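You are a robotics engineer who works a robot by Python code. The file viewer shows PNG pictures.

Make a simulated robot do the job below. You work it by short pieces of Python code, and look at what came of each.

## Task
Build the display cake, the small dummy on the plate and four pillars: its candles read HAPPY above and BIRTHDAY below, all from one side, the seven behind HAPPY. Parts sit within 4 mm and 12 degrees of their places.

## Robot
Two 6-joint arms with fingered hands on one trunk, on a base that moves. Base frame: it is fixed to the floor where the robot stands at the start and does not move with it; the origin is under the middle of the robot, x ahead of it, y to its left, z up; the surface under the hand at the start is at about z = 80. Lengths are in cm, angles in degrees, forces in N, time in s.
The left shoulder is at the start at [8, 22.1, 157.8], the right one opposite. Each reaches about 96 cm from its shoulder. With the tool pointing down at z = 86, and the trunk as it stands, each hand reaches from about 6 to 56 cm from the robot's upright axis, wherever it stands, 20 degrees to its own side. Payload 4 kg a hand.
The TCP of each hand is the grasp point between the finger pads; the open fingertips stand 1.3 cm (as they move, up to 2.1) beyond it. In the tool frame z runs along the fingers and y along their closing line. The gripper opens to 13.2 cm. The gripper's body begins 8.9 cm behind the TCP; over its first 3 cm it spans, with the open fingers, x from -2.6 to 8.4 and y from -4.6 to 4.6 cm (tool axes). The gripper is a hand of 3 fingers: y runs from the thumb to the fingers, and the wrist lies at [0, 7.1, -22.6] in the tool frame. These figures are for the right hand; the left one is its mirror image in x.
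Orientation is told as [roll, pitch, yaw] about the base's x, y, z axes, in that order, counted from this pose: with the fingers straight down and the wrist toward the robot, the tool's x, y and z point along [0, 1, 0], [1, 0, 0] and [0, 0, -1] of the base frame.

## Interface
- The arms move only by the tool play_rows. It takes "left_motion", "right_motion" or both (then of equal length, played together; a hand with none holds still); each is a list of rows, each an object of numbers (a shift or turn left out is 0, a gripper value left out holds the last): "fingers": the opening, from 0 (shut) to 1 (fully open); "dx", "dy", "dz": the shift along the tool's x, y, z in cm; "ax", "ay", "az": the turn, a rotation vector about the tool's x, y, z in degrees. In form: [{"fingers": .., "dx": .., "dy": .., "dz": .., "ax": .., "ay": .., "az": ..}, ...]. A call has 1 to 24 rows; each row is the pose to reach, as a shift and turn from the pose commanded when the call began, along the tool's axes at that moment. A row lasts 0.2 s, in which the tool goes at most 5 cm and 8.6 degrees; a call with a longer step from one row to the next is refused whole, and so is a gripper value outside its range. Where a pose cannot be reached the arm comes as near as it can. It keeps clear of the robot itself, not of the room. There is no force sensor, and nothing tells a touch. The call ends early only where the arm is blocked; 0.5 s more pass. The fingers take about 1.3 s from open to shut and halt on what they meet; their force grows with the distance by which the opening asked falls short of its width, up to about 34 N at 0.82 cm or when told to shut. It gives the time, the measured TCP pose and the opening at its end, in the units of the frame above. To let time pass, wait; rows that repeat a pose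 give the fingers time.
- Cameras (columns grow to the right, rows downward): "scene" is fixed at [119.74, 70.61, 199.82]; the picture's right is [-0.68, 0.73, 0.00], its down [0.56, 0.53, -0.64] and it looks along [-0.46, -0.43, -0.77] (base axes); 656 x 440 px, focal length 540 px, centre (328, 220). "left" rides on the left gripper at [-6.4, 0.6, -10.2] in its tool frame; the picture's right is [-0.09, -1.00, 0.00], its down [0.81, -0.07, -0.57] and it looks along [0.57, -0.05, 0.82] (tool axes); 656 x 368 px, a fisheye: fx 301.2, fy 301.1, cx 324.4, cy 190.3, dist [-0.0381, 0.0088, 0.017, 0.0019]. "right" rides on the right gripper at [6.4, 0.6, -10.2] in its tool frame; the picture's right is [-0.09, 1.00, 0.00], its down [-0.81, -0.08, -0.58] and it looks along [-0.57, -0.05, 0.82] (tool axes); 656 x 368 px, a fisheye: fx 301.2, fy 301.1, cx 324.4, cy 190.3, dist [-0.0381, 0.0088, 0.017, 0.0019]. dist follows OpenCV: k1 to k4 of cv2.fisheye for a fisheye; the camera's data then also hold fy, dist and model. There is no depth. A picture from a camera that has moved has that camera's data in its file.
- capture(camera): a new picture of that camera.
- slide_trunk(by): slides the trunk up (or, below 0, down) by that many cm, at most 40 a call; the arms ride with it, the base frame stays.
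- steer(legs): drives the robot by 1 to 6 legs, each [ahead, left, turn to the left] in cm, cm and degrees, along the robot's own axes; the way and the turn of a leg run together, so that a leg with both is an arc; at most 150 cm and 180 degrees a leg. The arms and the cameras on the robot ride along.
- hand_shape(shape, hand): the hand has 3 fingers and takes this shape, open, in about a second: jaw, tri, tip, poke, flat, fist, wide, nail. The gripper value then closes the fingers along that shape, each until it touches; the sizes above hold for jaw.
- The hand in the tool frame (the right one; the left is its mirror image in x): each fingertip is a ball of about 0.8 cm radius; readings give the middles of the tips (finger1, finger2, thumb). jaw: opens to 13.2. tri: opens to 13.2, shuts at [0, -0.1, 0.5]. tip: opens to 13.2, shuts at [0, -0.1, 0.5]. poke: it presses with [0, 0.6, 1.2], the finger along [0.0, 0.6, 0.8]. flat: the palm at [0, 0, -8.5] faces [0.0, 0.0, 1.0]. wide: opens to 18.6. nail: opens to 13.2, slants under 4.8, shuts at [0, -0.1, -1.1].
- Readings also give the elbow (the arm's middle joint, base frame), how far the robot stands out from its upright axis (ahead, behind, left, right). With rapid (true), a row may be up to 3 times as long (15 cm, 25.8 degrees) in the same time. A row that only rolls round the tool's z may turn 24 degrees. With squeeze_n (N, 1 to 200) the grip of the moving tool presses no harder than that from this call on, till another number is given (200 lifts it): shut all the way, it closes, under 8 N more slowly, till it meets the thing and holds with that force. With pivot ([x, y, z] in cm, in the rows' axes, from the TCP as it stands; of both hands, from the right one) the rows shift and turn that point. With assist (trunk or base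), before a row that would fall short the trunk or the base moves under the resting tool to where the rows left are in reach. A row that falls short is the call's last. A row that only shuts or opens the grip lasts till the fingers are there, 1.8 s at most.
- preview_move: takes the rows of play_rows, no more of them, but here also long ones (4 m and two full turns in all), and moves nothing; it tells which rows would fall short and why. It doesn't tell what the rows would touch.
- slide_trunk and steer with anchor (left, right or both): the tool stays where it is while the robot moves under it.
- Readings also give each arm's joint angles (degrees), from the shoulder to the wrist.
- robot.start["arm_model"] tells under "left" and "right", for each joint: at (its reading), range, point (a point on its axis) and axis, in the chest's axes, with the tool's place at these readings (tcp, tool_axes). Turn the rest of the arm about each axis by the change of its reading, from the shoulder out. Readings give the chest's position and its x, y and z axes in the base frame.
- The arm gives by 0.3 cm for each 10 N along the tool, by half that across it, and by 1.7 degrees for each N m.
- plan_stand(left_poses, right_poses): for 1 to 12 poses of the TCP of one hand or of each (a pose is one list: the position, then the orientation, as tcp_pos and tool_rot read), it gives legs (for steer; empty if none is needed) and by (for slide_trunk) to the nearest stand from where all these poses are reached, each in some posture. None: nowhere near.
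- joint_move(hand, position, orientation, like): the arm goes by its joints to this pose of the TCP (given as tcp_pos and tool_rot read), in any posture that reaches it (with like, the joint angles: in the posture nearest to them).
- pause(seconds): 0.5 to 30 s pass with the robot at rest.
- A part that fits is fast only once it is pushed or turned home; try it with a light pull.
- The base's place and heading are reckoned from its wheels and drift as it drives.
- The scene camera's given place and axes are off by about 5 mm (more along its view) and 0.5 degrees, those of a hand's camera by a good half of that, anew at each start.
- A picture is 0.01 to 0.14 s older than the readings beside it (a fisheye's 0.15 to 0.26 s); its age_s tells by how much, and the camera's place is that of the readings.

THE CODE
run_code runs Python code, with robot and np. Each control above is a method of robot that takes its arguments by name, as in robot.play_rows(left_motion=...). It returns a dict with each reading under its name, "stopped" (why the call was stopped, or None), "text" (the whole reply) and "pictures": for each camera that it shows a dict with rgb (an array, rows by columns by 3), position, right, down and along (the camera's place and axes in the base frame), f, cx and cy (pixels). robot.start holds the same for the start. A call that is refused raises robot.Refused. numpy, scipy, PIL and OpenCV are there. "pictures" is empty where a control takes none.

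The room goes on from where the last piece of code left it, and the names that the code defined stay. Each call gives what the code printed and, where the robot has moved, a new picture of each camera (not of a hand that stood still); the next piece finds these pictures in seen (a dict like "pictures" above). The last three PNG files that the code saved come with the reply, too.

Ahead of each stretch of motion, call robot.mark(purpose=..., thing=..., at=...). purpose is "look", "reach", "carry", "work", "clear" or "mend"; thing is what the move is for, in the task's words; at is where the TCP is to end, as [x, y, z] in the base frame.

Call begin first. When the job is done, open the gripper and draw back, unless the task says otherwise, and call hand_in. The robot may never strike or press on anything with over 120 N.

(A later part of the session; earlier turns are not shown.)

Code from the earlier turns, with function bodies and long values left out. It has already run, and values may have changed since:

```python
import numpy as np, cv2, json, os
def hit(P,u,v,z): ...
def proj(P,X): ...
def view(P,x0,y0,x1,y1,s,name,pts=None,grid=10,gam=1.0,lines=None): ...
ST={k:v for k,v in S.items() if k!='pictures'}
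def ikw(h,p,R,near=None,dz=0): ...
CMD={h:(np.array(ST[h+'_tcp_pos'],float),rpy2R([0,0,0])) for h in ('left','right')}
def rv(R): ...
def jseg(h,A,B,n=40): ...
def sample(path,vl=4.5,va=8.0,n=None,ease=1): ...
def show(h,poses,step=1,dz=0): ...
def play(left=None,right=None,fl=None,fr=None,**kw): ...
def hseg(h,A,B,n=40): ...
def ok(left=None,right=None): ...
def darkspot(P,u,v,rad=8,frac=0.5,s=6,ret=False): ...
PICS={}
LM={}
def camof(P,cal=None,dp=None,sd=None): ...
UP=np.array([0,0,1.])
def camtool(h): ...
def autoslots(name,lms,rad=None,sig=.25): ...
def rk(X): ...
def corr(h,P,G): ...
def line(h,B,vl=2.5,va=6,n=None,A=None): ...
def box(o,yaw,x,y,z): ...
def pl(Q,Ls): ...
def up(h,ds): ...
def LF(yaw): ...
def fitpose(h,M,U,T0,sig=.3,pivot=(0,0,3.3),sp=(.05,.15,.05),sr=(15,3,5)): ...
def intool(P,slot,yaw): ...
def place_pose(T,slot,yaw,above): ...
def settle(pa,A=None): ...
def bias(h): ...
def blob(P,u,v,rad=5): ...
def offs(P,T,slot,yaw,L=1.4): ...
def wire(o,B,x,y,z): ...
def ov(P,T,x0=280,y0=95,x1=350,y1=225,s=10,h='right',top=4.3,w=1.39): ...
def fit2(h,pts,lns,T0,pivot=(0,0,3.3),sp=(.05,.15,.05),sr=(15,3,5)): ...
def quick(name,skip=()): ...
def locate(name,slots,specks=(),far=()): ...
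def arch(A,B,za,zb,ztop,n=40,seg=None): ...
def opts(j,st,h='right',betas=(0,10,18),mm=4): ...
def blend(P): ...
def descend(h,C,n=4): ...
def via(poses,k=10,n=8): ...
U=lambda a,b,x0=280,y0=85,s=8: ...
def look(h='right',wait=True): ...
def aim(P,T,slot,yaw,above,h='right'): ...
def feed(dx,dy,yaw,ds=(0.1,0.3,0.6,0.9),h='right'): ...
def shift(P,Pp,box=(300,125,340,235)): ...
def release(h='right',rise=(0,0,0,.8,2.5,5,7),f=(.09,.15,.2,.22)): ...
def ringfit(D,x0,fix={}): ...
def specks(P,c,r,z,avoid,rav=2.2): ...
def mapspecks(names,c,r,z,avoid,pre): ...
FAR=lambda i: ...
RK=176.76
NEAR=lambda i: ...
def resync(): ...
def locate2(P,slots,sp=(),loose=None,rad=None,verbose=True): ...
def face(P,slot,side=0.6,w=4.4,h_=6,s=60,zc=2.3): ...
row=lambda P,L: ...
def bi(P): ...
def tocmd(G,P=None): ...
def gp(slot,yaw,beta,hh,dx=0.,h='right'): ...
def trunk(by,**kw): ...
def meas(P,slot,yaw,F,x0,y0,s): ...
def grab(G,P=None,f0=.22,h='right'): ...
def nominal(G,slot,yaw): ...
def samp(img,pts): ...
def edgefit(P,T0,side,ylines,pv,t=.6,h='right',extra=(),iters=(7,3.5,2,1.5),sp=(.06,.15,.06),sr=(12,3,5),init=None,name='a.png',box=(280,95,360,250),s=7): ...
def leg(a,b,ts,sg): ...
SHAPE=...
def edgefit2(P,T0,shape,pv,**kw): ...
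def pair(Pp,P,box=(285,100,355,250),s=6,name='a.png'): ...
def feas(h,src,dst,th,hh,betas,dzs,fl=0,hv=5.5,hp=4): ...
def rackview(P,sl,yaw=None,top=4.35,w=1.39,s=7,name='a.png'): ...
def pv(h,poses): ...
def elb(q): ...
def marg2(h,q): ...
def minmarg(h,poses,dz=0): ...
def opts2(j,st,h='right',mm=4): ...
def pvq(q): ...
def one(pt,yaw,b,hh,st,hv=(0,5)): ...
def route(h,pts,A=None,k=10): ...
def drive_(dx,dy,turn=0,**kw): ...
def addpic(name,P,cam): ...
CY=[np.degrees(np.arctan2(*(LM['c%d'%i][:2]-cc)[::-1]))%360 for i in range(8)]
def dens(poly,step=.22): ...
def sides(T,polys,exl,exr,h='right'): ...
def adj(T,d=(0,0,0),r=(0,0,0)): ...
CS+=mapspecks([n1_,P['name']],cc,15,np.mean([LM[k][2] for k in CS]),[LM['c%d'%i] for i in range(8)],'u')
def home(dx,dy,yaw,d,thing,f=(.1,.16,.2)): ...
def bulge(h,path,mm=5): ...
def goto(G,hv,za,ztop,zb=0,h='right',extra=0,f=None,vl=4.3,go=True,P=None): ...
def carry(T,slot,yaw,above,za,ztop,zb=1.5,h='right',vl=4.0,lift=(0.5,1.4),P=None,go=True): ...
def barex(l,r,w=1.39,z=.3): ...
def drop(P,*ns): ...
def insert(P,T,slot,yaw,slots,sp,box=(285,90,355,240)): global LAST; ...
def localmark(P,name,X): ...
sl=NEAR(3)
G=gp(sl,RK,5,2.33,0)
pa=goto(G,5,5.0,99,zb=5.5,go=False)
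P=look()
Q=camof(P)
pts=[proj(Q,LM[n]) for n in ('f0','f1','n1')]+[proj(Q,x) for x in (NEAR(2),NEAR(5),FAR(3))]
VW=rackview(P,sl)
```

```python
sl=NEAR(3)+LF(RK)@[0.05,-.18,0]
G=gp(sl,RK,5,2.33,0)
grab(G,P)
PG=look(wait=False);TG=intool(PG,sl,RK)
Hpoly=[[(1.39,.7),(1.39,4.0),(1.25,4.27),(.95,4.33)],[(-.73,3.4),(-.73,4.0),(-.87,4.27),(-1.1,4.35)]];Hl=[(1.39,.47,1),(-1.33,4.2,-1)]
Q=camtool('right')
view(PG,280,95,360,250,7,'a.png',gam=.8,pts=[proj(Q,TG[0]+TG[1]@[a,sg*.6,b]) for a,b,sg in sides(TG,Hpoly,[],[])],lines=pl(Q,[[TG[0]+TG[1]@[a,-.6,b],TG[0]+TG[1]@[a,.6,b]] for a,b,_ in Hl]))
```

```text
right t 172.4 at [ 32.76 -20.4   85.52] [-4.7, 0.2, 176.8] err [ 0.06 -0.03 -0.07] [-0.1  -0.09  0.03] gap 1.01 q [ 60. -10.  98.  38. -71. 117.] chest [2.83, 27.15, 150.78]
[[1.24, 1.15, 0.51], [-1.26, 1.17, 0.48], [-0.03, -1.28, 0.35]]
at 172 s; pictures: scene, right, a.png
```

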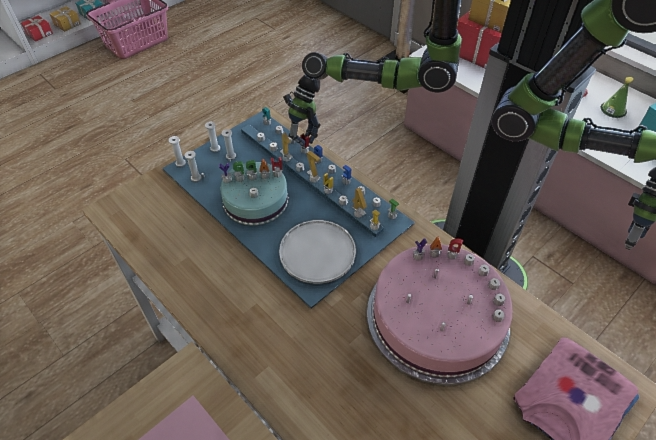

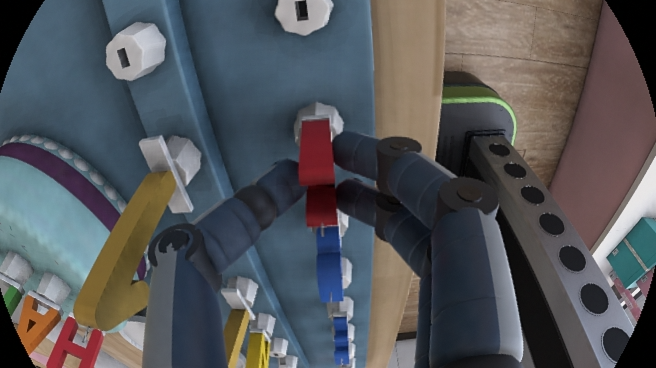

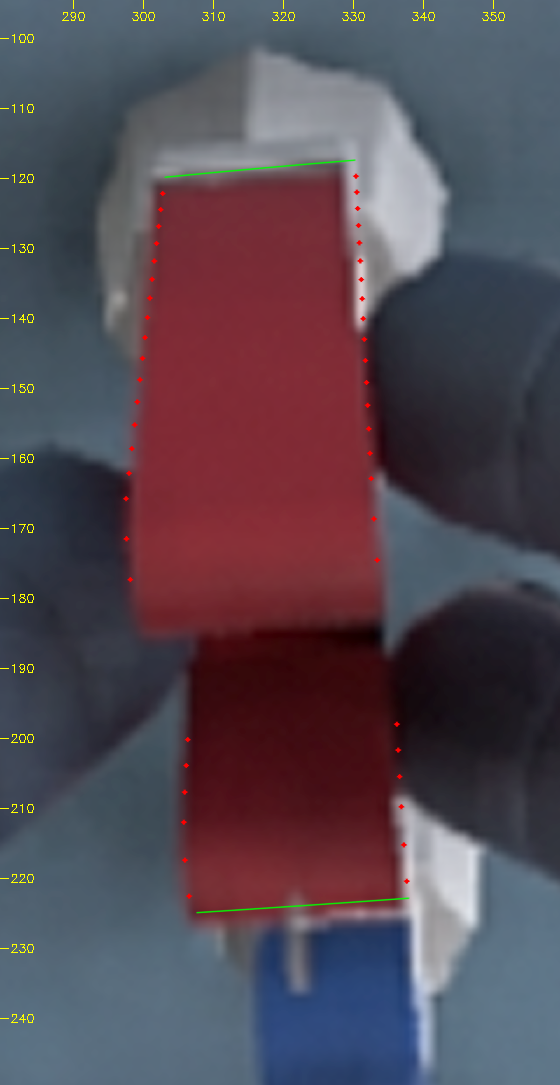

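```python
shp=(sides(TG,Hpoly,[],[(136,162),(185,209)]),Hl)
TH=edgefit(PG,TG,*shp,(0,0,2.33),t=.603,sp=(.15,.15,.1),sr=(2,1.5,4),iters=(4,2.5,1.5,1.5))
print(CY)
def carry2(T,slot,yaw,above,za,ztop,zb,P=None,seg='h',lift=(.5,1.4),vl=4.0,h='right',pw=None):
    A=CMD[h];Hh=tocmd(place_pose(T,slot,yaw,above),P);A1=(A[0]+UP*lift[-1],A[1])
    sg={'h':lambda a,b,n:hseg(h,a,b,n),'j':lambda a,b,n:jseg(h,a,b,n)}[seg]
    return up(h,lift)+sample(bulge(h,arch(A1,Hh,za-lift[-1],zb,ztop,seg=sg)),vl,8)
pa=carry2(TH,LM['c4'],CY[4],6.5,9,104,1.5,P=PICS['R53'])
show('right',pa);print(ok(right=pa))
```

```text
fit [-0.08  0.05  0.01  1.35 -0.38 -0.94  0.26  0.34] tip sd [0.06 0.01 0.03] used 49 / 49 side res [-0.1 -0.  -0.1 -0.1 -0.1 -0.3 -0.1 -0.1 -0.  -0.  -0.   0.1 -0.  -0.1  0.1 -0.  -0.  -0.1  0.1  0.1 -0.  -0.   0.1  0.   0.1  0.1  0.2  0.4 -0.1  0.  -0.1
  0.  -0.2  0.  -0.  -0.1 -0.2]
[np.float64(108.76154926367795), np.float64(128.22565619085805), np.float64(147.69235434800225), np.float64(167.1521353422222), np.float64(186.61735848088063), np.float64(206.0947755948969), np.float64(225.57751139763647), np.float64(245.04744020365376)]
bulge 12 margin 5.6
0 [ 32.7  -20.37  86.09] [ -5.   0. 177.] (array([ 59., -11.,  99.,  37., -71., 118.]), np.float64(43.6))
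1 [ 32.7  -20.37  86.99] [ -5.   0. 177.] (array([ 59., -11., 101.,  37., -73., 119.]), np.float64(42.4))
2 [ 32.7  -20.37  88.98] [ -5.   0. 177.] (array([ 59., -11., 104.,  36., -75., 121.]), np.float64(39.7))
3 [ 32.72 -20.34  92.96] [ -5.   0. 177.] (array([ 59., -11., 111.,  35., -81., 125.]), np.float64(34.4))
4 [ 33.34 -19.65  95.98] [  -1.   -1. -177.] (array([ 56., -12., 117.,  34., -84., 124.]), np.float64(30.0))
5 [ 34.08 -18.81  97.86] [   3.   -2. -171.] (array([ 52., -13., 121.,  32., -86., 120.]), np.float64(25.9))
6 [ 34.85 -17.93  99.39] [   8.   -3. -164.] (array([ 49., -13., 124.,  30., -88., 117.]), np.float64(22.6))
7 [ 35.65 -17.   100.66] [  12.   -5. -158.] (array([ 45., -14., 127.,  28., -89., 113.]), np.float64(19.9))
8 [ 36.48 -16.01 101.69] [  15.   -7. -152.] (array([ 41., -15., 129.,  26., -90., 109.]), np.float64(17.6))
9 [ 37.33 -14.95 102.5 ] [  19.  -10. -145.] (array([ 37., -16., 131.,  24., -90., 105.]), np.float64(15.8))
10 [ 38.2  -13.82 103.09] [  22.  -12. -139.] (array([ 33., -17., 133.,  23., -90., 100.]), np.float64(14.4))
11 [ 39.08 -12.61 103.49] [  25.  -15. -133.] (array([ 29., -19., 134.,  21., -89.,  96.]), np.float64(13.4))
12 [ 39.96 -11.31 103.74] [  28.  -18. -127.] (array([ 25., -20., 134.,  19., -88.,  91.]), np.float64(12.8))
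13 [ 40.84  -9.92 103.89] [  30.  -22. -121.] (array([ 21., -21., 135.,  17., -87.,  86.]), np.float64(12.5))
14 [ 41.71  -8.46 103.96] [  32.  -25. -115.] (array([ 17., -22., 135.,  15., -86.,  82.]), np.float64(12.4))
15 [ 42.55  -6.9  103.99] [  34.  -29. -109.] (array([ 13., -23., 134.,  13., -84.,  77.]), np.float64(12.5))
16 [ 43.36  -5.27 104.  ] [  35.  -32. -102.] (array([  9., -24., 134.,  11., -83.,  73.]), np.float64(12.8))
17 [ 44.12  -3.54 104.  ] [ 36. -36. -96.] (array([  5., -25., 134.,   9., -82.,  68.]), np.float64(13.1))
18 [ 44.82  -1.74 104.  ] [ 37. -40. -89.] (array([  1., -25., 133.,   7., -81.,  64.]), np.float64(13.6))
19 [ 45.46   0.13 104.  ] [ 37. -44. -82.] (array([ -3., -26., 133.,   5., -80.,  59.]), np.float64(14.1))
20 [ 46.03   2.04 104.  ] [ 36. -47. -75.] (array([ -6., -26., 132.,   3., -80.,  55.]), np.float64(14.6))
21 [ 46.52   4.   104.  ] [ 35. -51. -67.] (array([-10., -26., 132.,   2., -79.,  50.]), np.float64(15.2))
22 [ 46.93   5.99 104.  ] [ 33. -54. -58.] (array([-13., -26., 131.,   0., -79.,  45.]), np.float64(15.7))
23 [ 47.26   7.99 104.  ] [ 30. -58. -48.] (array([-15., -26., 131.,  -1., -79.,  40.]), np.float64(16.3))
24 [ 47.49  10.   104.  ] [ 25. -61. -37.] (array([-18., -26., 130.,  -3., -79.,  34.]), np.float64(16.9))
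25 [ 47.64  11.99 104.  ] [ 19. -63. -25.] (array([-20., -25., 130.,  -4., -79.,  29.]), np.float64(17.4))
26 [ 47.71  13.95 104.  ] [ 12. -65. -11.] (array([-22., -25., 129.,  -5., -79.,  23.]), np.float64(17.9))
27 [ 47.71  15.88 104.  ] [  3. -65.   3.] (array([-24., -25., 129.,  -6., -80.,  17.]), np.float64(18.3))
28 [ 47.64  17.77 104.  ] [ -5. -65.  18.] (array([-26., -24., 128.,  -7., -80.,  10.]), np.float64(18.8))
29 [ 47.5  19.6 104. ] [-14. -64.  33.] (array([-27., -23., 128.,  -8., -80.,   4.]), np.float64(19.2))
30 [ 47.31  21.38 104.  ] [-21. -63.  46.] (array([-28., -22., 127.,  -8., -81.,  -3.]), np.float64(19.7))
31 [ 47.06  23.09 104.  ] [-26. -60.  59.] (array([-29., -21., 127.,  -9., -82., -10.]), np.float64(20.1))
32 [ 46.77  24.73 104.  ] [-31. -57.  69.] (array([-31., -20., 126., -10., -82., -17.]), np.float64(20.6))
33 [ 46.44  26.31 104.  ] [-34. -54.  79.] (array([-32., -18., 126., -11., -83., -24.]), np.float64(21.1))
34 [ 46.08  27.81 104.  ] [-36. -50.  88.] (array([-33., -17., 125., -11., -84., -31.]), np.float64(21.6))
35 [ 45.69  29.26 104.  ] [-37. -47.  96.] (array([-34., -15., 125., -12., -85., -38.]), np.float64(22.3))
36 [ 45.28  30.63 104.  ] [-38. -43. 103.] (array([-35., -14., 124., -13., -85., -45.]), np.float64(23.0))
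37 [ 44.86  31.94 104.  ] [-37. -39. 110.] (array([-36., -12., 123., -14., -86., -52.]), np.float64(23.7))
38 [ 44.42  33.18 104.  ] [-37. -35. 116.] (array([-38., -10., 122., -14., -87., -59.]), np.float64(24.6))
39 [ 43.97  34.35 103.98] [-36. -32. 123.] (array([-39.,  -8., 121., -15., -87., -66.]), np.float64(25.6))
40 [ 43.52  35.47 103.95] [-34. -28. 129.] (array([-40.,  -6., 120., -16., -88., -73.]), np.float64(26.7))
41 [ 43.07  36.54 103.9 ] [-32. -24. 135.] (array([-42.,  -4., 119., -17., -88., -80.]), np.float64(26.7))
42 [ 42.62  37.56 103.81] [-30. -21. 141.] (array([-44.,  -2., 118., -18., -88., -86.]), np.float64(26.6))
43 [ 42.18  38.53 103.68] [-28. -17. 147.] (array([-45.,  -0., 116., -19., -88., -93.]), np.float64(26.6))
44 [ 41.74  39.45 103.52] [-25. -14. 153.] (array([-47.,   2., 114., -20., -88., -99.]), np.float64(26.9))
45 [ 41.32  40.34 103.32] [-22. -11. 159.] (array([ -49.,    3.,  113.,  -21.,  -88., -106.]), np.float64(27.3))
46 [ 40.9   41.2  103.09] [-19.  -8. 165.] (array([ -51.,    5.,  111.,  -22.,  -87., -112.]), np.float64(27.9))
47 [ 40.5   42.02 102.83] [-15.  -6. 172.] (array([ -53.,    6.,  109.,  -23.,  -86., -118.]), np.float64(28.7))
48 [ 40.11  42.82 102.5 ] [-11.  -4. 178.] (array([ -55.,    8.,  107.,  -24.,  -85., -124.]), np.float64(29.7))
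49 [ 39.74  43.6  101.83] [  -7.   -2. -176.] (array([ -57.,    9.,  104.,  -25.,  -84., -129.]), np.float64(31.3))
50 [ 39.56  43.98 100.75] [  -5.   -1. -172.] (array([ -58.,    9.,  102.,  -26.,  -82., -132.]), np.float64(33.3))
right 51 rows (4.6, 13) right hand would fall short: row 9 (row 9: joint 6 at its end (1 is at the shoulder); short by 3.7 cm and 200.0 degrees; another posture of the arm reaches the last pose; with assist the robot looks for a place from which the rows are in reach)
False
at 172 s; pictures: scene, a.png
```

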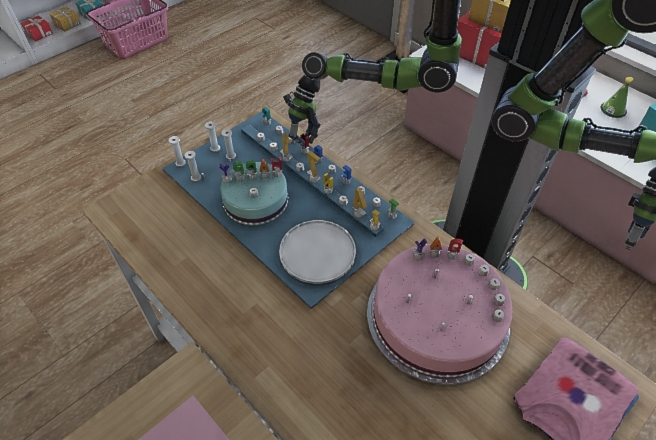

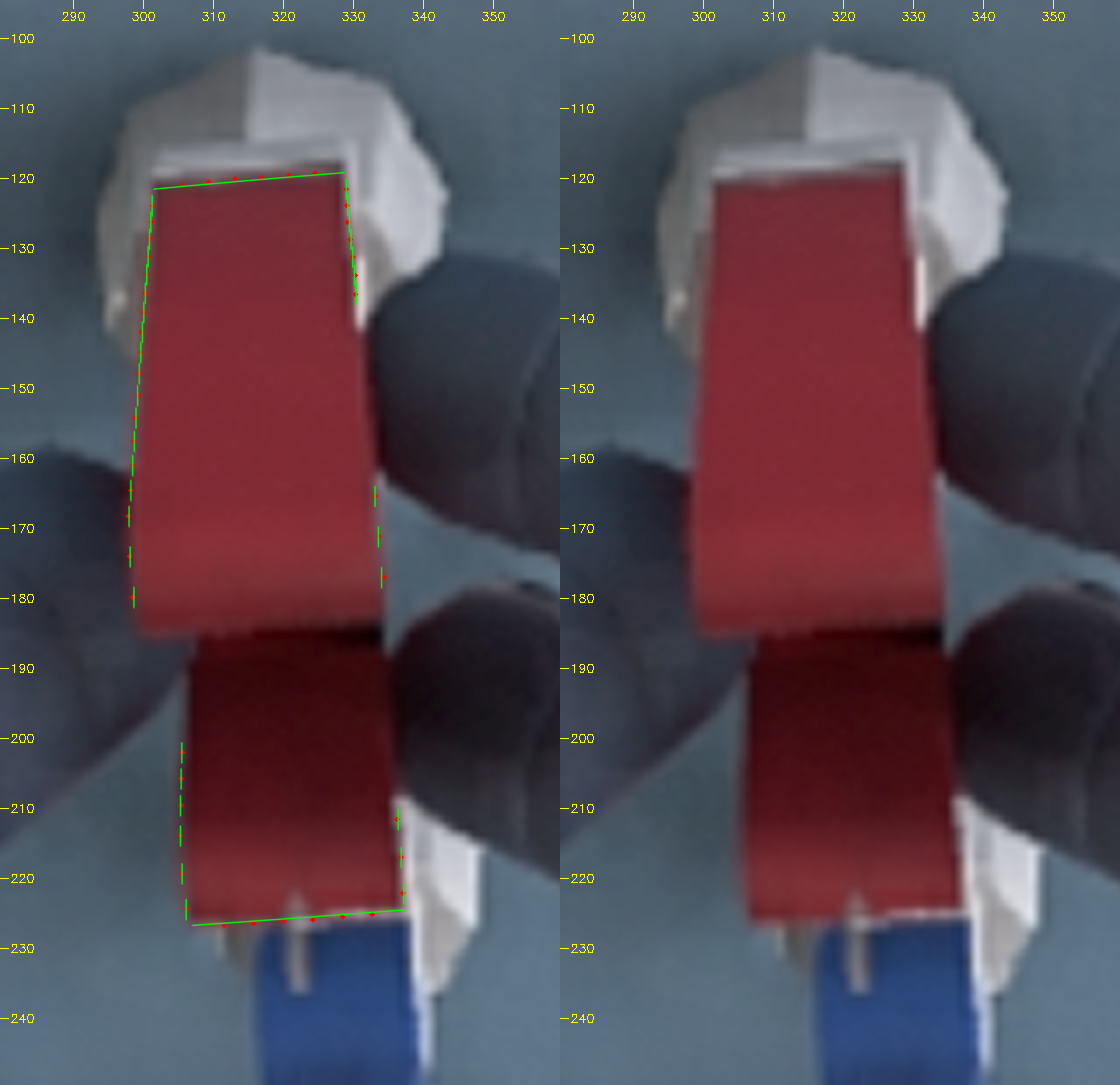

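```python
def torows(h,poses,f=None,ref=None):
    p0,R0_=ref if ref is not None else CMD[h];rows=[];a0=np.zeros(3)
    for i,(p,R) in enumerate(poses):
        d=R0_.T@(p-p0);a=rv(R0_.T@R);n=np.linalg.norm(a)
        if n>1e-6: a=min((a*(n+360*k)/n for k in (0,-1,1,-2)),key=lambda b:np.linalg.norm(b-a0))
        a0=a
        r=dict(dx=float(d[0]),dy=float(d[1]),dz=float(d[2]),ax=float(a[0]),ay=float(a[1]),az=float(a[2]))
        if f is not None: r['fingers']=float(f[i] if np.ndim(f) else f)
        rows.append(r)
    return rows
def carry2(T,slot,yaw,above,za,ztop,zb,P=None,seg='h',lift=(.5,1.4),vl=4.0,h='right',n=None,va=8.3):
    A=CMD[h];Hh=tocmd(place_pose(T,slot,yaw,above),P);A1=(A[0]+UP*lift[-1],A[1])
    sg={'h':lambda a,b,n:hseg(h,a,b,n),'j':lambda a,b,n:jseg(h,a,b,n)}[seg]
    return up(h,lift)+sample(bulge(h,arch(A1,Hh,za-lift[-1],zb,ztop,seg=sg)),vl,va,n=n)
def steps(h,pa):
    L=[CMD[h]]+list(pa);return max(np.linalg.norm(b[0]-a[0]) for a,b in zip(L[:-1],L[1:])),max(np.linalg.norm(rv(b[1]@a[1].T)) for a,b in zip(L[:-1],L[1:]))
pa=carry2(TH,LM['c4'],CY[4],6.5,9,104,1.5,P=PICS['R53'],n=46,vl=4.8)
print(steps('right',pa))
rows=torows('right',pa[:24]);A=np.array([[r['ax'],r['ay'],r['az']] for r in rows]);print(np.linalg.norm(np.diff(A,axis=0),axis=1).max(),A[-1])
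rows=torows('right',pa[24:],ref=pa[23]);A=np.array([[r['ax'],r['ay'],r['az']] for r in rows]);print(np.linalg.norm(np.diff(A,axis=0),axis=1).max(),A[-1])
print(ok(right=pa))
```

```text
bulge 12 margin 5.6
(np.float64(4.8361053998186945), np.float64(8.45747071347326))
8.504953469728246 [   0.7    91.13 -144.28]
8.593862529839637 [  -9.32  109.85 -164.85]
right 48 rows (4.9, 12) right hand would fall short: row 24 (row 24: joint 6 at its end (1 is at the shoulder); short by 1.8 cm and 253.0 degrees; another posture of the arm reaches the last pose; with assist the robot looks for a place from which the rows are in reach)
False
at 172 s; pictures: scene
```

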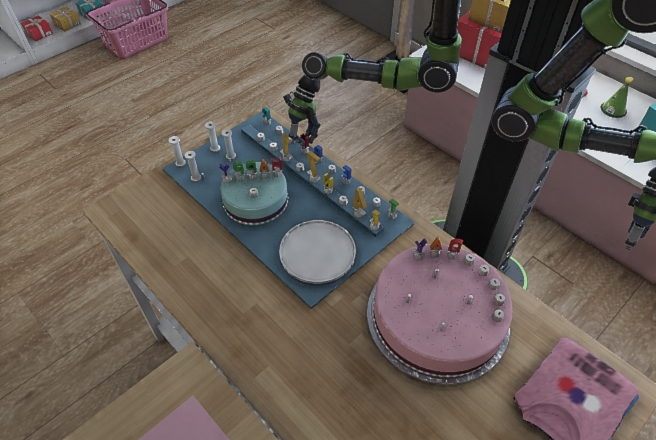

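```python
robot.mark(purpose='carry',thing='H candle for BIRTHDAY',at=[float(x) for x in place_pose(TH,LM['c4'],CY[4],0)[0]])
play(right=pa)
P=look();LAST=P
Q=camof(P)
view(P,0,0,656,368,2,'b.png',pts=[proj(Q,LM['c%d'%i]) for i in range(5)]+[proj(Q,LM[n]) for n in CS],grid=50)
```

```text
right t 184.0 at [ 39.78  44.06 100.66] [-5.3, -1.1, -172.3] err [ 0.22  0.08 -0.09] [ 0.15 -0.08 -0.03] gap 0.66 q [ -58.    9.  103.  -26.  -82. -131.] chest [2.91, 27.35, 150.7]
at 185 s; pictures: scene, right, b.png
```

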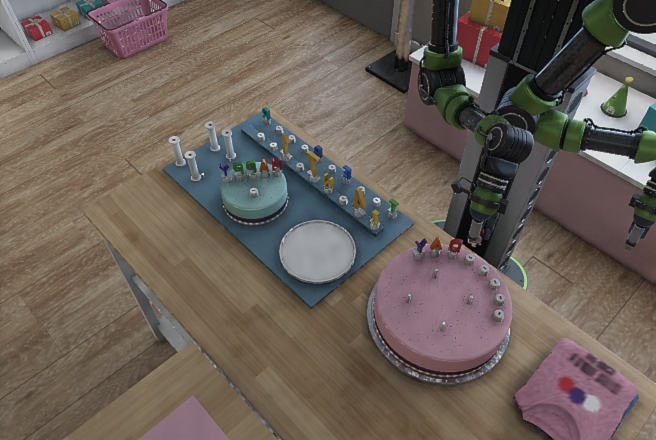

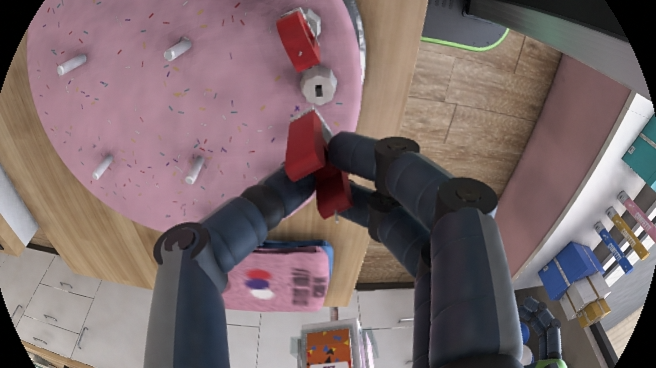

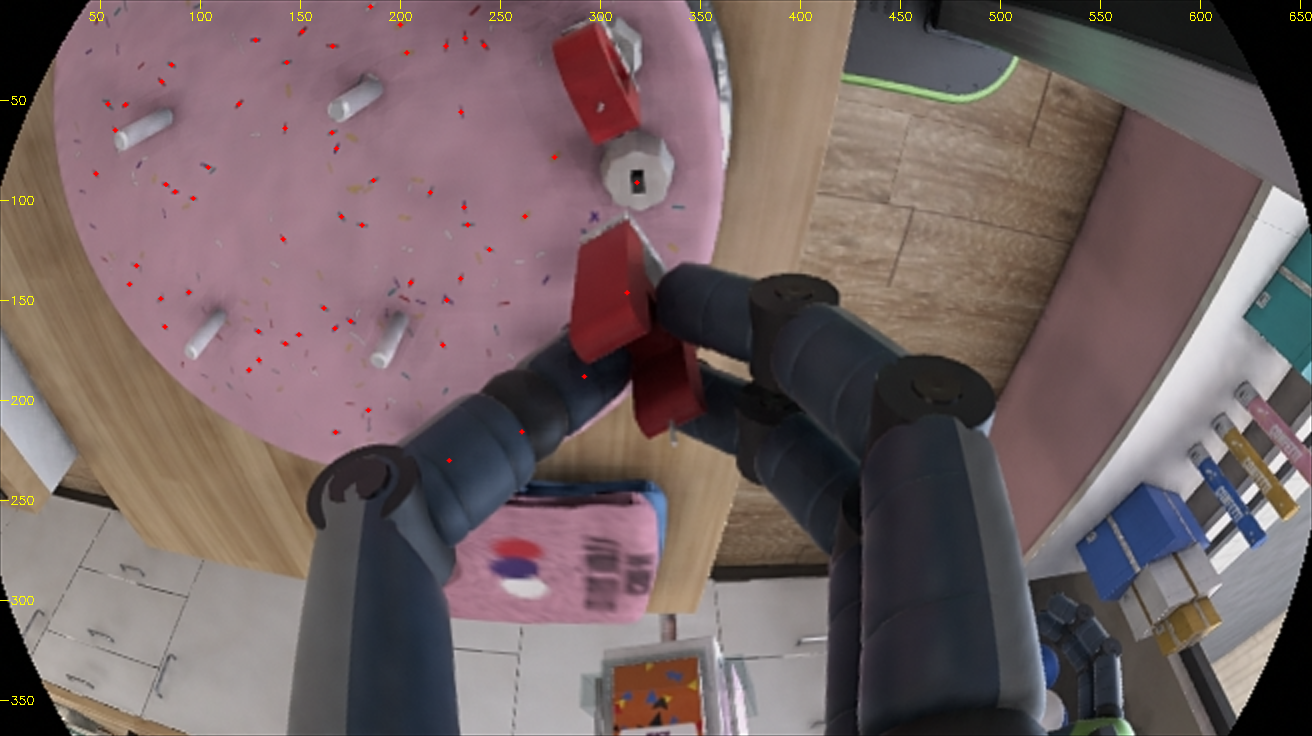

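```python
locate2(P,['c4'],CS,.25)
print(ST['right_fingertips'],P['tips'])
view(P,275,95,375,235,8,'a.png',gam=.6)
```

```text
R56 specks 45 marks 46 rms 0.17 DP [ 0.04  0.03  0.01 -0.02  0.1  -0.07] sd [0.03 0.03 0.03]
[[1.2, 1.0, 0.39], [-1.19, 0.92, 0.52], [-0.01, -1.14, 0.42]] [[ 1.2   1.    0.39]
 [-1.19  0.92  0.52]
 [-0.01 -1.14  0.42]]
at 185 s; pictures: a.png
```

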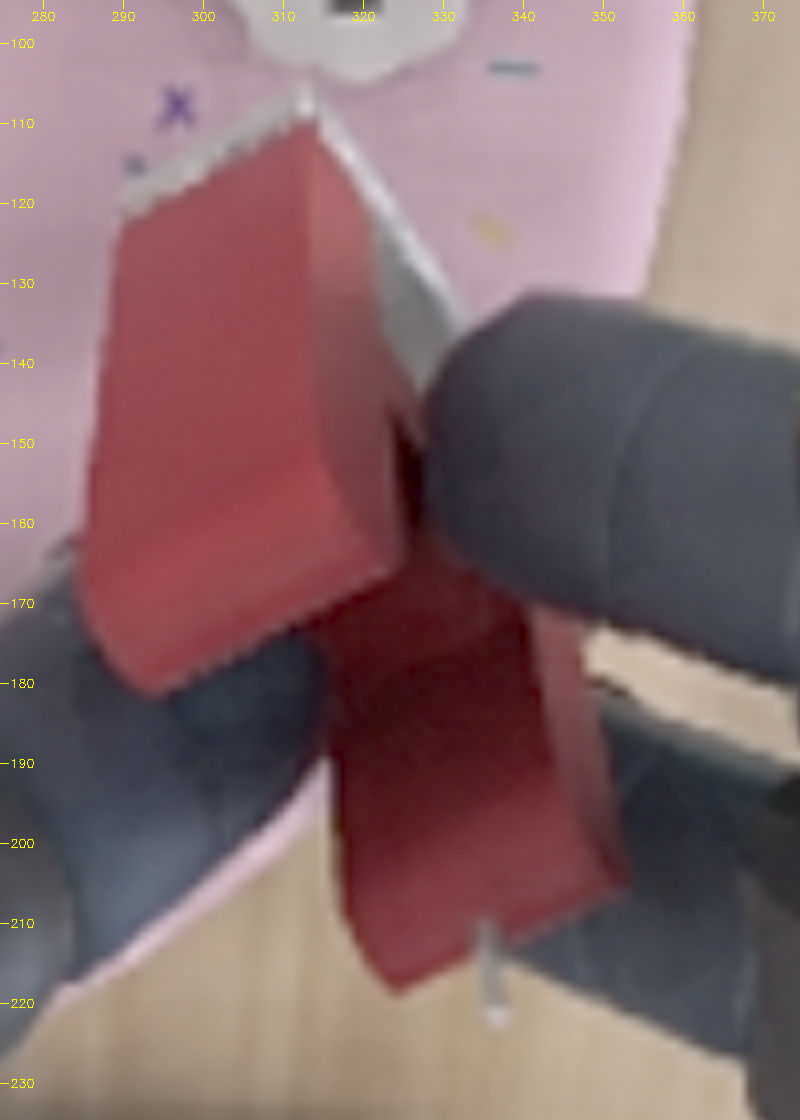

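```python
pts=[((1.39,.6,.47),(289.6,122.5),.7,.7),((1.39,-.6,.47),(313.2,109.8),.7,.7),((.77,.6,4.17),(293.5,181.5),1,1),((.77,-.6,4.17),(324,166),1,1),((-1.33,.6,4.2),(324.3,219),.7,.7),((-1.33,-.6,4.2),(353,205),.7,.7)]
lns=[((1.39,-.6,.5),(1.39,-.6,4),(313,130),.5),((1.39,-.6,.5),(1.39,-.6,4),(314,150),.5),((1.39,.6,.5),(1.39,.6,4),(287,140),.5),((1.39,.6,.5),(1.39,.6,4),(284.6,160),.5)]
TH1=fit2('right',pts,lns,TH,pivot=(0,0,2.33),sp=(.4,.4,.4),sr=(20,20,30))
Q=camtool('right')
shp=(sides(TH1,Hpoly,[],[(0,400)]),Hl)
view(P,275,95,375,235,8,'a.png',gam=.6,pts=[proj(Q,TH1[0]+TH1[1]@[a,sg*.6,b]) for a,b,sg in sides(TH1,Hpoly,[],[])],lines=pl(Q,[[TH1[0]+TH1[1]@[a,-.6,b],TH1[0]+TH1[1]@[a,.6,b]] for a,b,_ in Hl]))
offs(P,TH1,LM['c4'],CY[4])
for t in P['tips']: print('tip in letter frame',TH1[1].T@(t-TH1[0]))
for t in PG['tips']: print('at grasp',TH[1].T@(t-TH[0]))
for ab in (6,2.1,0):
    C=corr('right',P,place_pose(TH1,LM['c4'],CY[4],ab));show('right',[C])
```

```text
fit [ 0.47 -0.05 -0.01  1.67  2.13 26.2 ] res [-0.1  0.2 -0.7 -0.5  0.4 -0.5 -0.4 -0.6  0.5 -0.2 -0.6  0.9  0.2 -0.2  0.3  0.2]
base [0.21 0.13 6.36] tip [0.15 0.16 4.96] turn [ 1.56  2.29 26.17]
tip in letter frame [ 0.02 -1.15  2.41]
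tip in letter frame [-2.11 -0.06  2.39]
tip in letter frame [-0.16  1.3   2.35]
at grasp [ 1.03 -1.23  2.24]
at grasp [-1.45 -1.29  2.5 ]
at grasp [-0.26  1.18  2.46]
0 [ 39.74  44.29 100.36] [ -3.  -2. 161.] (array([ -61.,   14.,   95.,  -37.,  -97., -109.]), np.float64(18.5))
0 [39.74 44.29 96.46] [ -3.  -2. 161.] (array([ -61.,   13.,   90.,  -36.,  -92., -105.]), np.float64(23.5))
0 [39.74 44.29 94.36] [ -3.  -2. 161.] (array([ -61.,   13.,   87.,  -36.,  -89., -103.]), np.float64(26.2))
at 185 s; pictures: a.png
```

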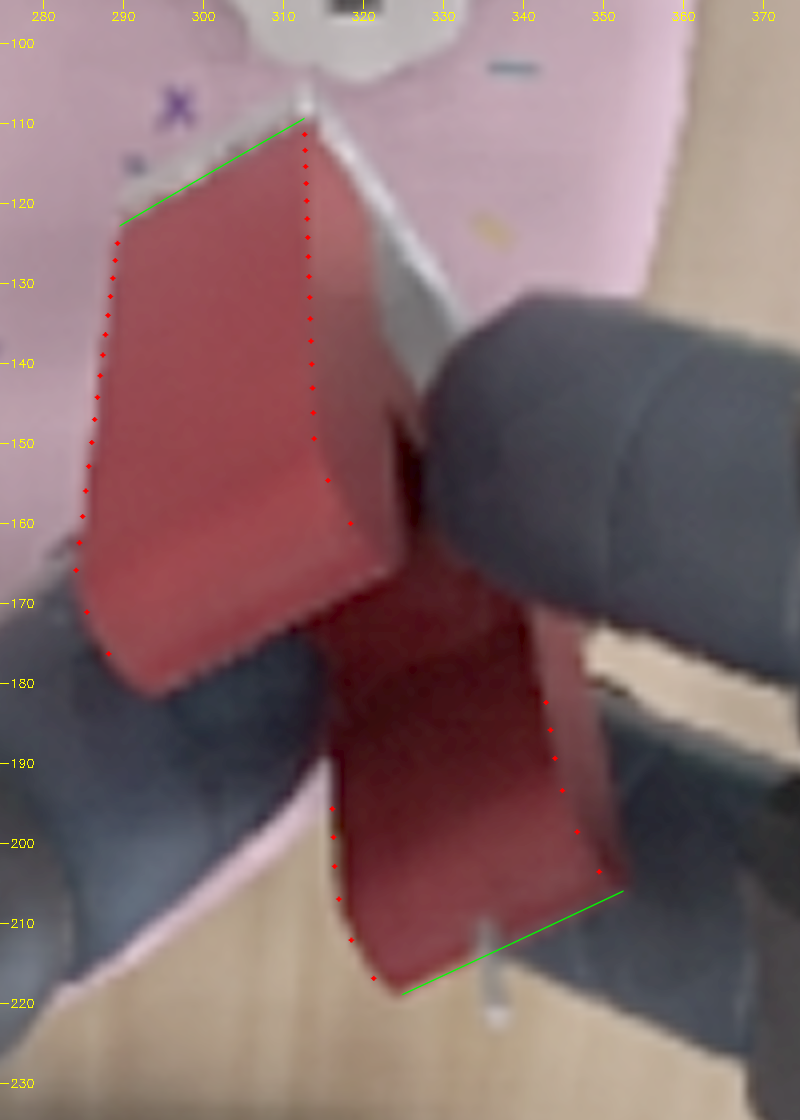

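```python
Hs=[(a,b,1) for a,b,sg in sides(TH1,Hpoly,[(165,190)],[]) if sg==1]+[(-1.39,b,-1) for b in (3.2,3.45,3.7,3.95)]
ex=[((1.39,-.6,.47),(313.2,109.8),.5,.7),((1.39,-.6,2.3),(313.1,129.5),.4,50),((1.39,-.6,3.8),(313.7,147),.4,50),((.77,.6,4.17),(293.5,181.5),1,1),((.77,-.6,4.17),(324,166),1,1),((-1.33,.6,4.2),(324.3,219),.7,.7),((-1.33,-.6,4.2),(353,205),.7,.7)]
TH2=edgefit(P,TH1,Hs,Hl,(0,0,2.33),t=.603,sp=(.15,.15,.15),sr=(5,3,5),extra=ex,iters=(3,1.5,1.5),box=(275,95,365,235))
offs(P,TH2,LM['c4'],CY[4])
for t in P['tips']: print('tip in letter frame',TH2[1].T@(t-TH2[0]))
```

```text
fit [-0.01  0.   -0.    0.32  0.1   0.38  0.26 -0.11] tip sd [0.04 0.02 0.05] used 33 / 37 side res [ 0.2  0.2  0.2 -0.2 -0.2  0.1  0.1  0.1 -0.1 -0.1 -0.1  0.   0.  -0.2  0.4 -1.2 -1.7 -0.9 -0.4  0.  -0.1  0.1 -0.  -0.  -0. ]
base [0.19 0.14 6.36] tip [0.12 0.17 4.96] turn [ 1.86  2.45 26.55]
tip in letter frame [ 0.03 -1.16  2.42]
tip in letter frame [-2.1  -0.05  2.39]
tip in letter frame [-0.14  1.3   2.35]
at 185 s; pictures: a.png
```

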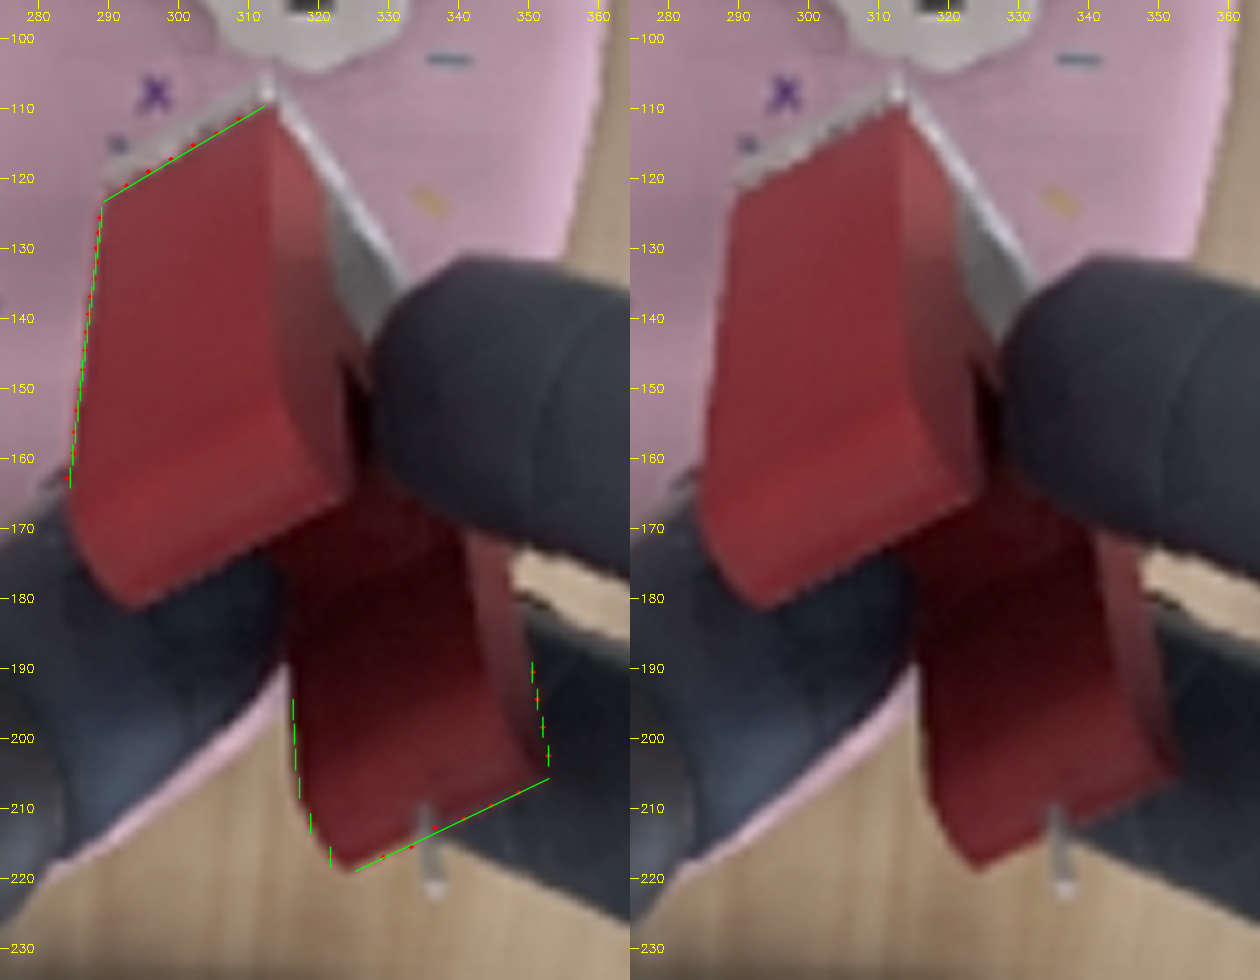

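```python
P0=P
aim(P,TH2,LM['c4'],CY[4],2.2)
P=look();locate2(P,[],CS,.15);LAST=P
TH3=edgefit(P,TH2,Hs,Hl,(0,0,2.33),t=.603,sp=(.1,.1,.1),sr=(5,3,5),iters=(4,2,1.5,1.5),box=(275,85,365,235))
o,M=offs(P,TH3,LM['c4'],CY[4])
```

```text
move [ 0.19  0.29 -4.19] [ -2.65   1.57 -26.55]
right t 185.9 at [39.76 44.01 98.44] [-3.2, -2.2, 169.3] err [ 0.01 -0.26  1.88] [ 0.7  -0.49  8.18] gap 0.59 q [ -60.   12.   96.  -34.  -90. -114.] chest [2.91, 27.38, 150.7]
R57 specks 36 marks 36 rms 0.13 DP [ 0.03  0.08  0.01 -0.04  0.09 -0.  ] sd [0.02 0.04 0.03]
fit [-0.01  0.   -0.02 -1.32 -1.66  0.53 -0.48 -0.63] tip sd [0.07 0.02 0.05] used 36 / 37 side res [ 0.2  0.1  0.1  0.1 -0.1 -0.2 -0.  -0.  -0.2 -0.3  0.1  0.2 -0.3  0.2  0.2  0.1  0.   0.   0.3 -0.1 -0.3  0.1  0.1  0.4 -0.6]
base [ 0.21 -0.12  4.27] tip [ 0.24 -0.14  2.87] turn [-0.73 -1.24  8.8 ]
at 186 s; pictures: scene, right, a.png
```

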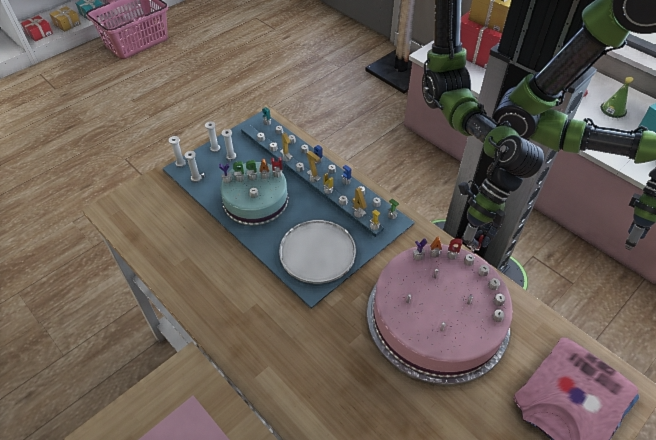

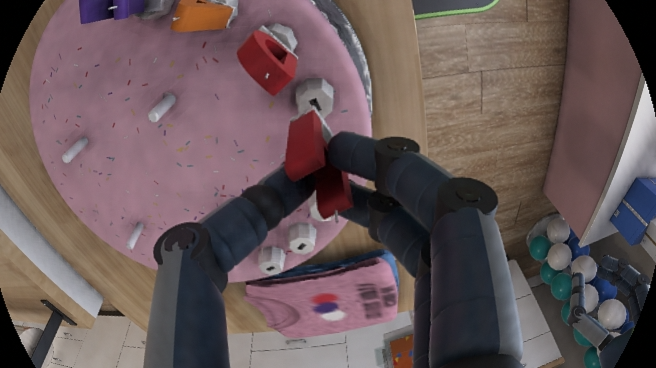

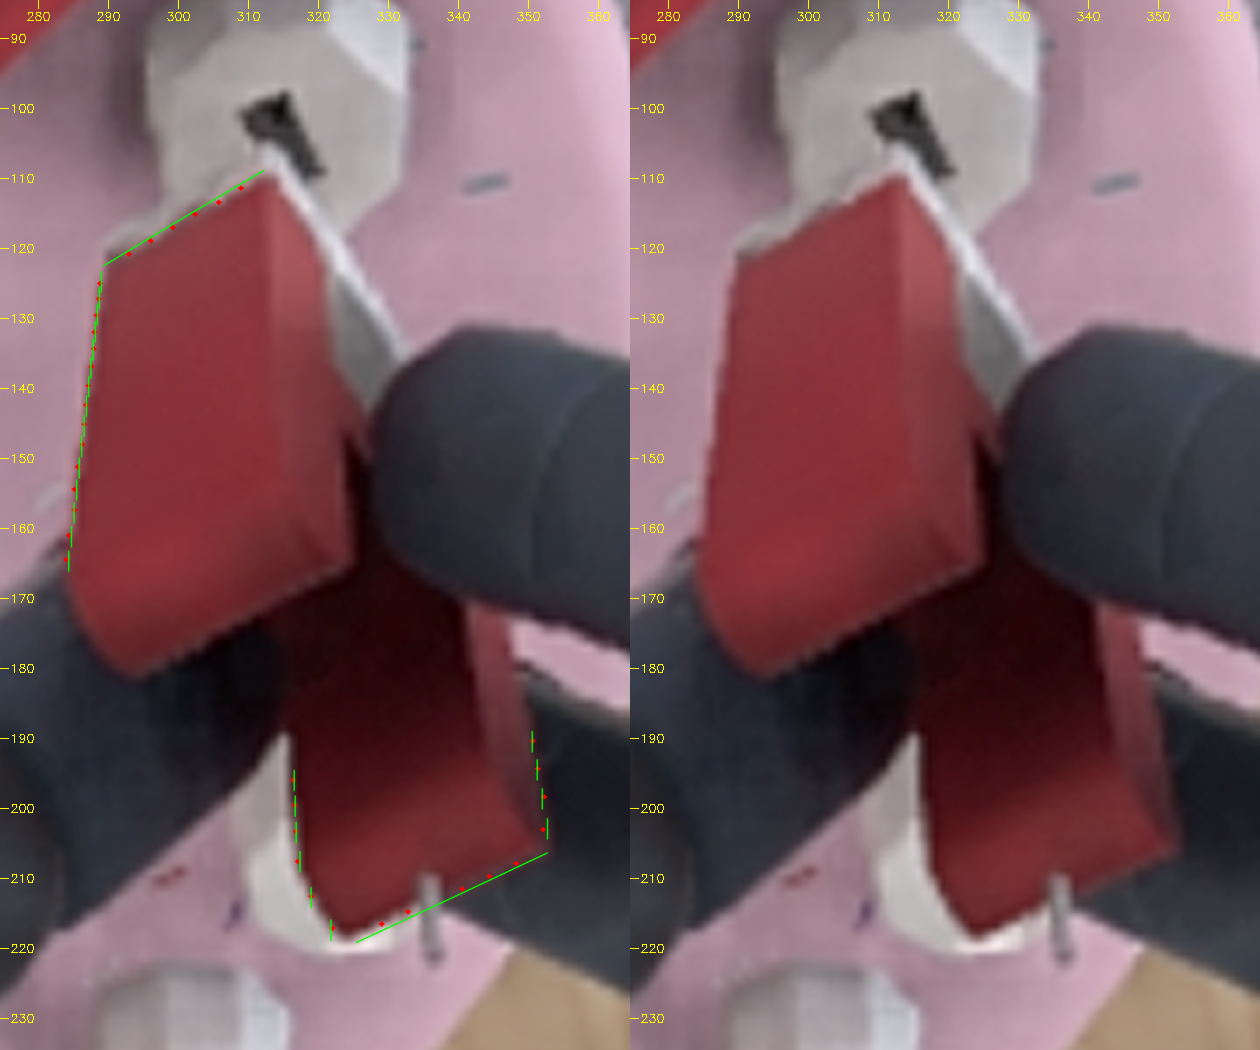

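```python
print({k:v for k,v in ST.items() if k not in('pictures','text')})
Cold=CMD['right'];resync()
for ab in (2.2,0):
    C=corr('right',dict(P,cmd=CMD['right']),place_pose(TH2,LM['c4'],CY[4],ab))
    print(robot.preview_move(right_motion=torows('right',[C]))['text'])
```

```text
{'stopped': None, 't': 186.4, 'left_tcp_pos': [11.45, 70.35, 96.08], 'left_tool_rot': [-5.2, -4.9, -175.2], 'left_finger_gap': 2.86, 'left_shape': 'jaw', 'left_fingertips': [[-1.22, 2.15, 0.48], [1.24, 2.25, 0.5], [-0.09, -2.46, 0.37]], 'left_joint angles': [105.2, -29.5, 0.0, 130.6, 36.1, -100.6, 85.4], 'left_elbow': [14.68, 34.31, 116.29], 'right_tcp_pos': [39.79, 44.03, 98.45], 'right_tool_rot': [-3.2, -2.3, 169.3], 'right_finger_gap': 0.59, 'right_shape': 'jaw', 'right_fingertips': [[1.2, 1.0, 0.39], [-1.19, 0.92, 0.52], [-0.01, -1.14, 0.42]], 'right_joint angles': [-60.4, 11.7, 0.0, 95.6, -34.2, -89.9, -113.8], 'right_elbow': [16.49, 14.66, 114.67], 'trunk travel left (down, up)': [-76.0, 8.0], 'robot x, y, heading': [2.67, 27.16, -0.8], 'stands out': [42.6, 29.0, 51.1, 31.7], 'chest position': [2.92, 27.37, 150.7], 'chest axes': [[0.9999, -0.0151, -0.001], [0.0151, 0.9999, -0.0009], [0.001, 0.0009, 1.0]], 'arm_model': {'left': {'at': [40.9, 31.94, 0.0, 53.24, -27.55, -114.7, -45.95], 'range': [[-107.0, 107.0], [-66.0, 124.0], [0.0, 0.0], [2.0, 147.0], [-164.0, 164.0], [-115.0, 115.0], [-172.0, 172.0]], 'point': [[7.47, 21.94, 10.42], [7.5, 21.95, 0.06], [12.03, 25.86, -9.47], [25.02, 37.07, -29.69], [33.04, 44.01, -34.36], [50.56, 59.18, -36.25], [46.09, 59.19, -41.63]], 'axis': [[-0.0032, -0.0008, 1.0], [0.6547, -0.7559, 0.0015], [0.0, 0.0, 0.0], [0.6547, -0.7559, 0.0015], [-0.7535, -0.6525, 0.0811], [0.5525, -0.6952, -0.4597], [0.6386, -0.0014, 0.7696]], 'slides': [False, False, False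, False, False, False, False], 'tcp': [43.62, 59.21, -58.85], 'tool_axes': [[0.0009, 1.0, 0.0011], [1.0, -0.0009, 0.0055], [0.0055, 0.0011, -1.0]]}, 'right': {'at': [6.04, 43.54, 0.0, 32.67, -4.3, -115.87, -6.52], 'range': [[-107.0, 107.0], [-66.0, 124.0], [0.0, 0.0], [2.0, 147.0], [-164.0, 164.0], [-115.0, 115.0], [-172.0, 172.0]], 'point': [[7.47, -22.22, 10.38], [7.5, -22.21, 0.02], [15.23, -23.02, -8.11], [36.0, -25.2, -24.46], [45.69, -26.22, -30.73], [68.17, -28.59, -36.21], [63.69, -28.59, -41.59]], 'axis': [[0.0032, 0.0008, -1.0], [-0.1053, -0.9944, -0.0012], [0.0, 0.0, 0.0], [-0.1053, -0.9944, -0.0012], [0.9665, -0.102, -0.2355], [-0.0874, -0.9936, 0.0717], [-0.6389, 0.0007, -0.7693]], 'slides': [False, False, False, False, False, False, False], 'tcp': [61.21, -28.57, -58.8], 'tool_axes': [[0.0, 1.0, 0.0009], [1.0, 0.0, 0.0051], [0.0051, 0.0009, -1.0]]}}, "right joints allow a turn about the tool's z of": [0.0, -50.0], "left joints allow a turn about the tool's z of": [20.0, -70.0], 'stopped in leg 1': "the robot was blocked (the scanner: something stands in the base's way); the commanded pose is now the measured one", 'right hand out of reach, approached as far as the arm can': 'row 5 (row 5: the arm would meet the other arm; short by 0.8 cm and 5.0 degrees)'}
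right hand would fall short: row 1 (row 1: the arm would meet the other arm; short by 2.0 cm and 8.0 degrees; the last pose is in reach with the trunk moved by 5.0 cm; with assist the robot looks for a place from which the rows are in reach)
right fingertips at the last pose, as now bent (base frame): [[38.4, 43.6, 96.1], [39.4, 45.8, 96.1], [40.9, 44.0, 96.1]]
right hand would fall short: row 1 (row 1: the arm would meet the other arm; short by 4.2 cm and 8.0 degrees; another posture of the arm reaches the last pose; with assist the robot looks for a place from which the rows are in reach)
right fingertips at the last pose, as now bent (base frame): [[38.5, 43.6, 93.9], [39.4, 45.8, 93.9], [40.9, 44.0, 93.9]]
at 186 s; pictures: scene
```

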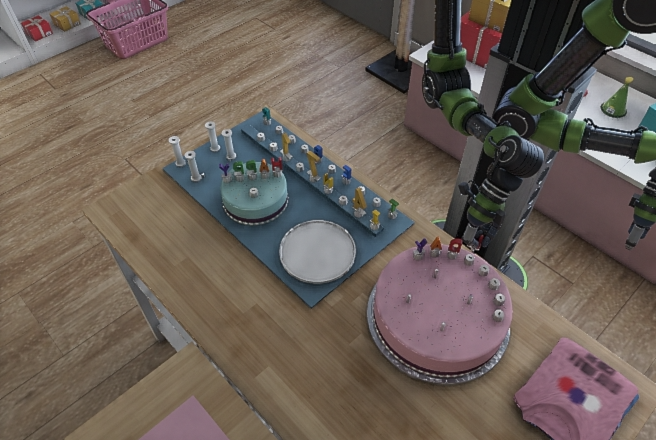

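```python
for k in ['stopped in leg 1','right hand out of reach, approached as far as the arm can']: ST.pop(k,None)
def upd(o):
    for k,v in o.items():
        if k!='pictures': ST[k]=v
        if 'out of reach' in k or 'stopped in' in k: print('NOTE',k,v)
    if o.get('stopped'): print('STOPPED:',o['stopped'],o['text'][:600])
    return o
pL,RL=CMD['left']
Ct=[corr('right',dict(P,cmd=CMD['right']),place_pose(TH2,LM['c4'],CY[4],ab)) for ab in (2.2,0)]
Gs=[gp(LM['c3'],CY[3],4,4.0),gp(LM['c2'],CY[2],10,3.9),gp(LM['c1'],CY[1],6,4.0),gp(LM['c0'],CY[0],18,2.4)]
for d in [(0,8,0),(0,14,0),(0,18,4),(0,6,-10),(0,12,-8),(0,20,0)]:
    Lp=(pL+np.array(d,float),RL);q=ikw('left',*Lp)
    R_=[CMD['right']]+Ct+[x for g in Gs for x in ((g[0]+UP*7,g[1]),g)]
    t=robot.preview_move(left_motion=torows('left',[Lp]*len(R_)),right_motion=torows('right',R_))['text'].split('\n')
    print(d,None if q is None else q.round(0),t[0][:260])
```

```text
(0, 8, 0) [ 100.  -16.  122.   36. -101.   92.] right hand would fall short: row 11 (row 11: the arm is stretched; short by 0.3 cm and 0.0 degrees; the last pose is in reach with the trunk moved by -15.0 cm; with assist the robot looks for a place from which the rows are in reach)
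(0, 14, 0) [  98.   -7.  114.   36. -101.   94.] right hand would fall short: row 11 (row 11: the arm is stretched; short by 0.6 cm and 0.0 degrees; the last pose is in reach with the trunk moved by -15.0 cm; with assist the robot looks for a place from which the rows are in reach)
(0, 18, 4) [  98.    0.  113.   37. -106.   99.] right hand would fall short: row 11 (row 11: the arm is stretched; short by 0.5 cm and 0.0 degrees; the last pose is in reach with the trunk moved by -15.0 cm; with assist the robot looks for a place from which the rows are in reach)
(0, 6, -10) [101. -20. 107.  35. -87.  81.] right hand would fall short: row 11 (row 11: the arm is stretched; short by 0.6 cm and 0.0 degrees; the last pose is in reach with the trunk moved by -15.0 cm; with assist the robot looks for a place from which the rows are in reach)
(0, 12, -8) [ 99. -11. 104.  35. -90.  86.] right hand would fall short: row 11 (row 11: the arm is stretched; short by 0.6 cm and 0.0 degrees; the last pose is in reach with the trunk moved by -15.0 cm; with assist the robot looks for a place from which the rows are in reach)
(0, 20, 0) [  97.    2.  104.   36. -100.   95.] right hand would fall short: row 11 (row 11: the arm is stretched; short by 0.5 cm and 0.0 degrees; the last pose is in reach with the trunk moved by -15.0 cm; with assist the robot looks for a place from which the rows are in reach)
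at 186 s; pictures: scene
```

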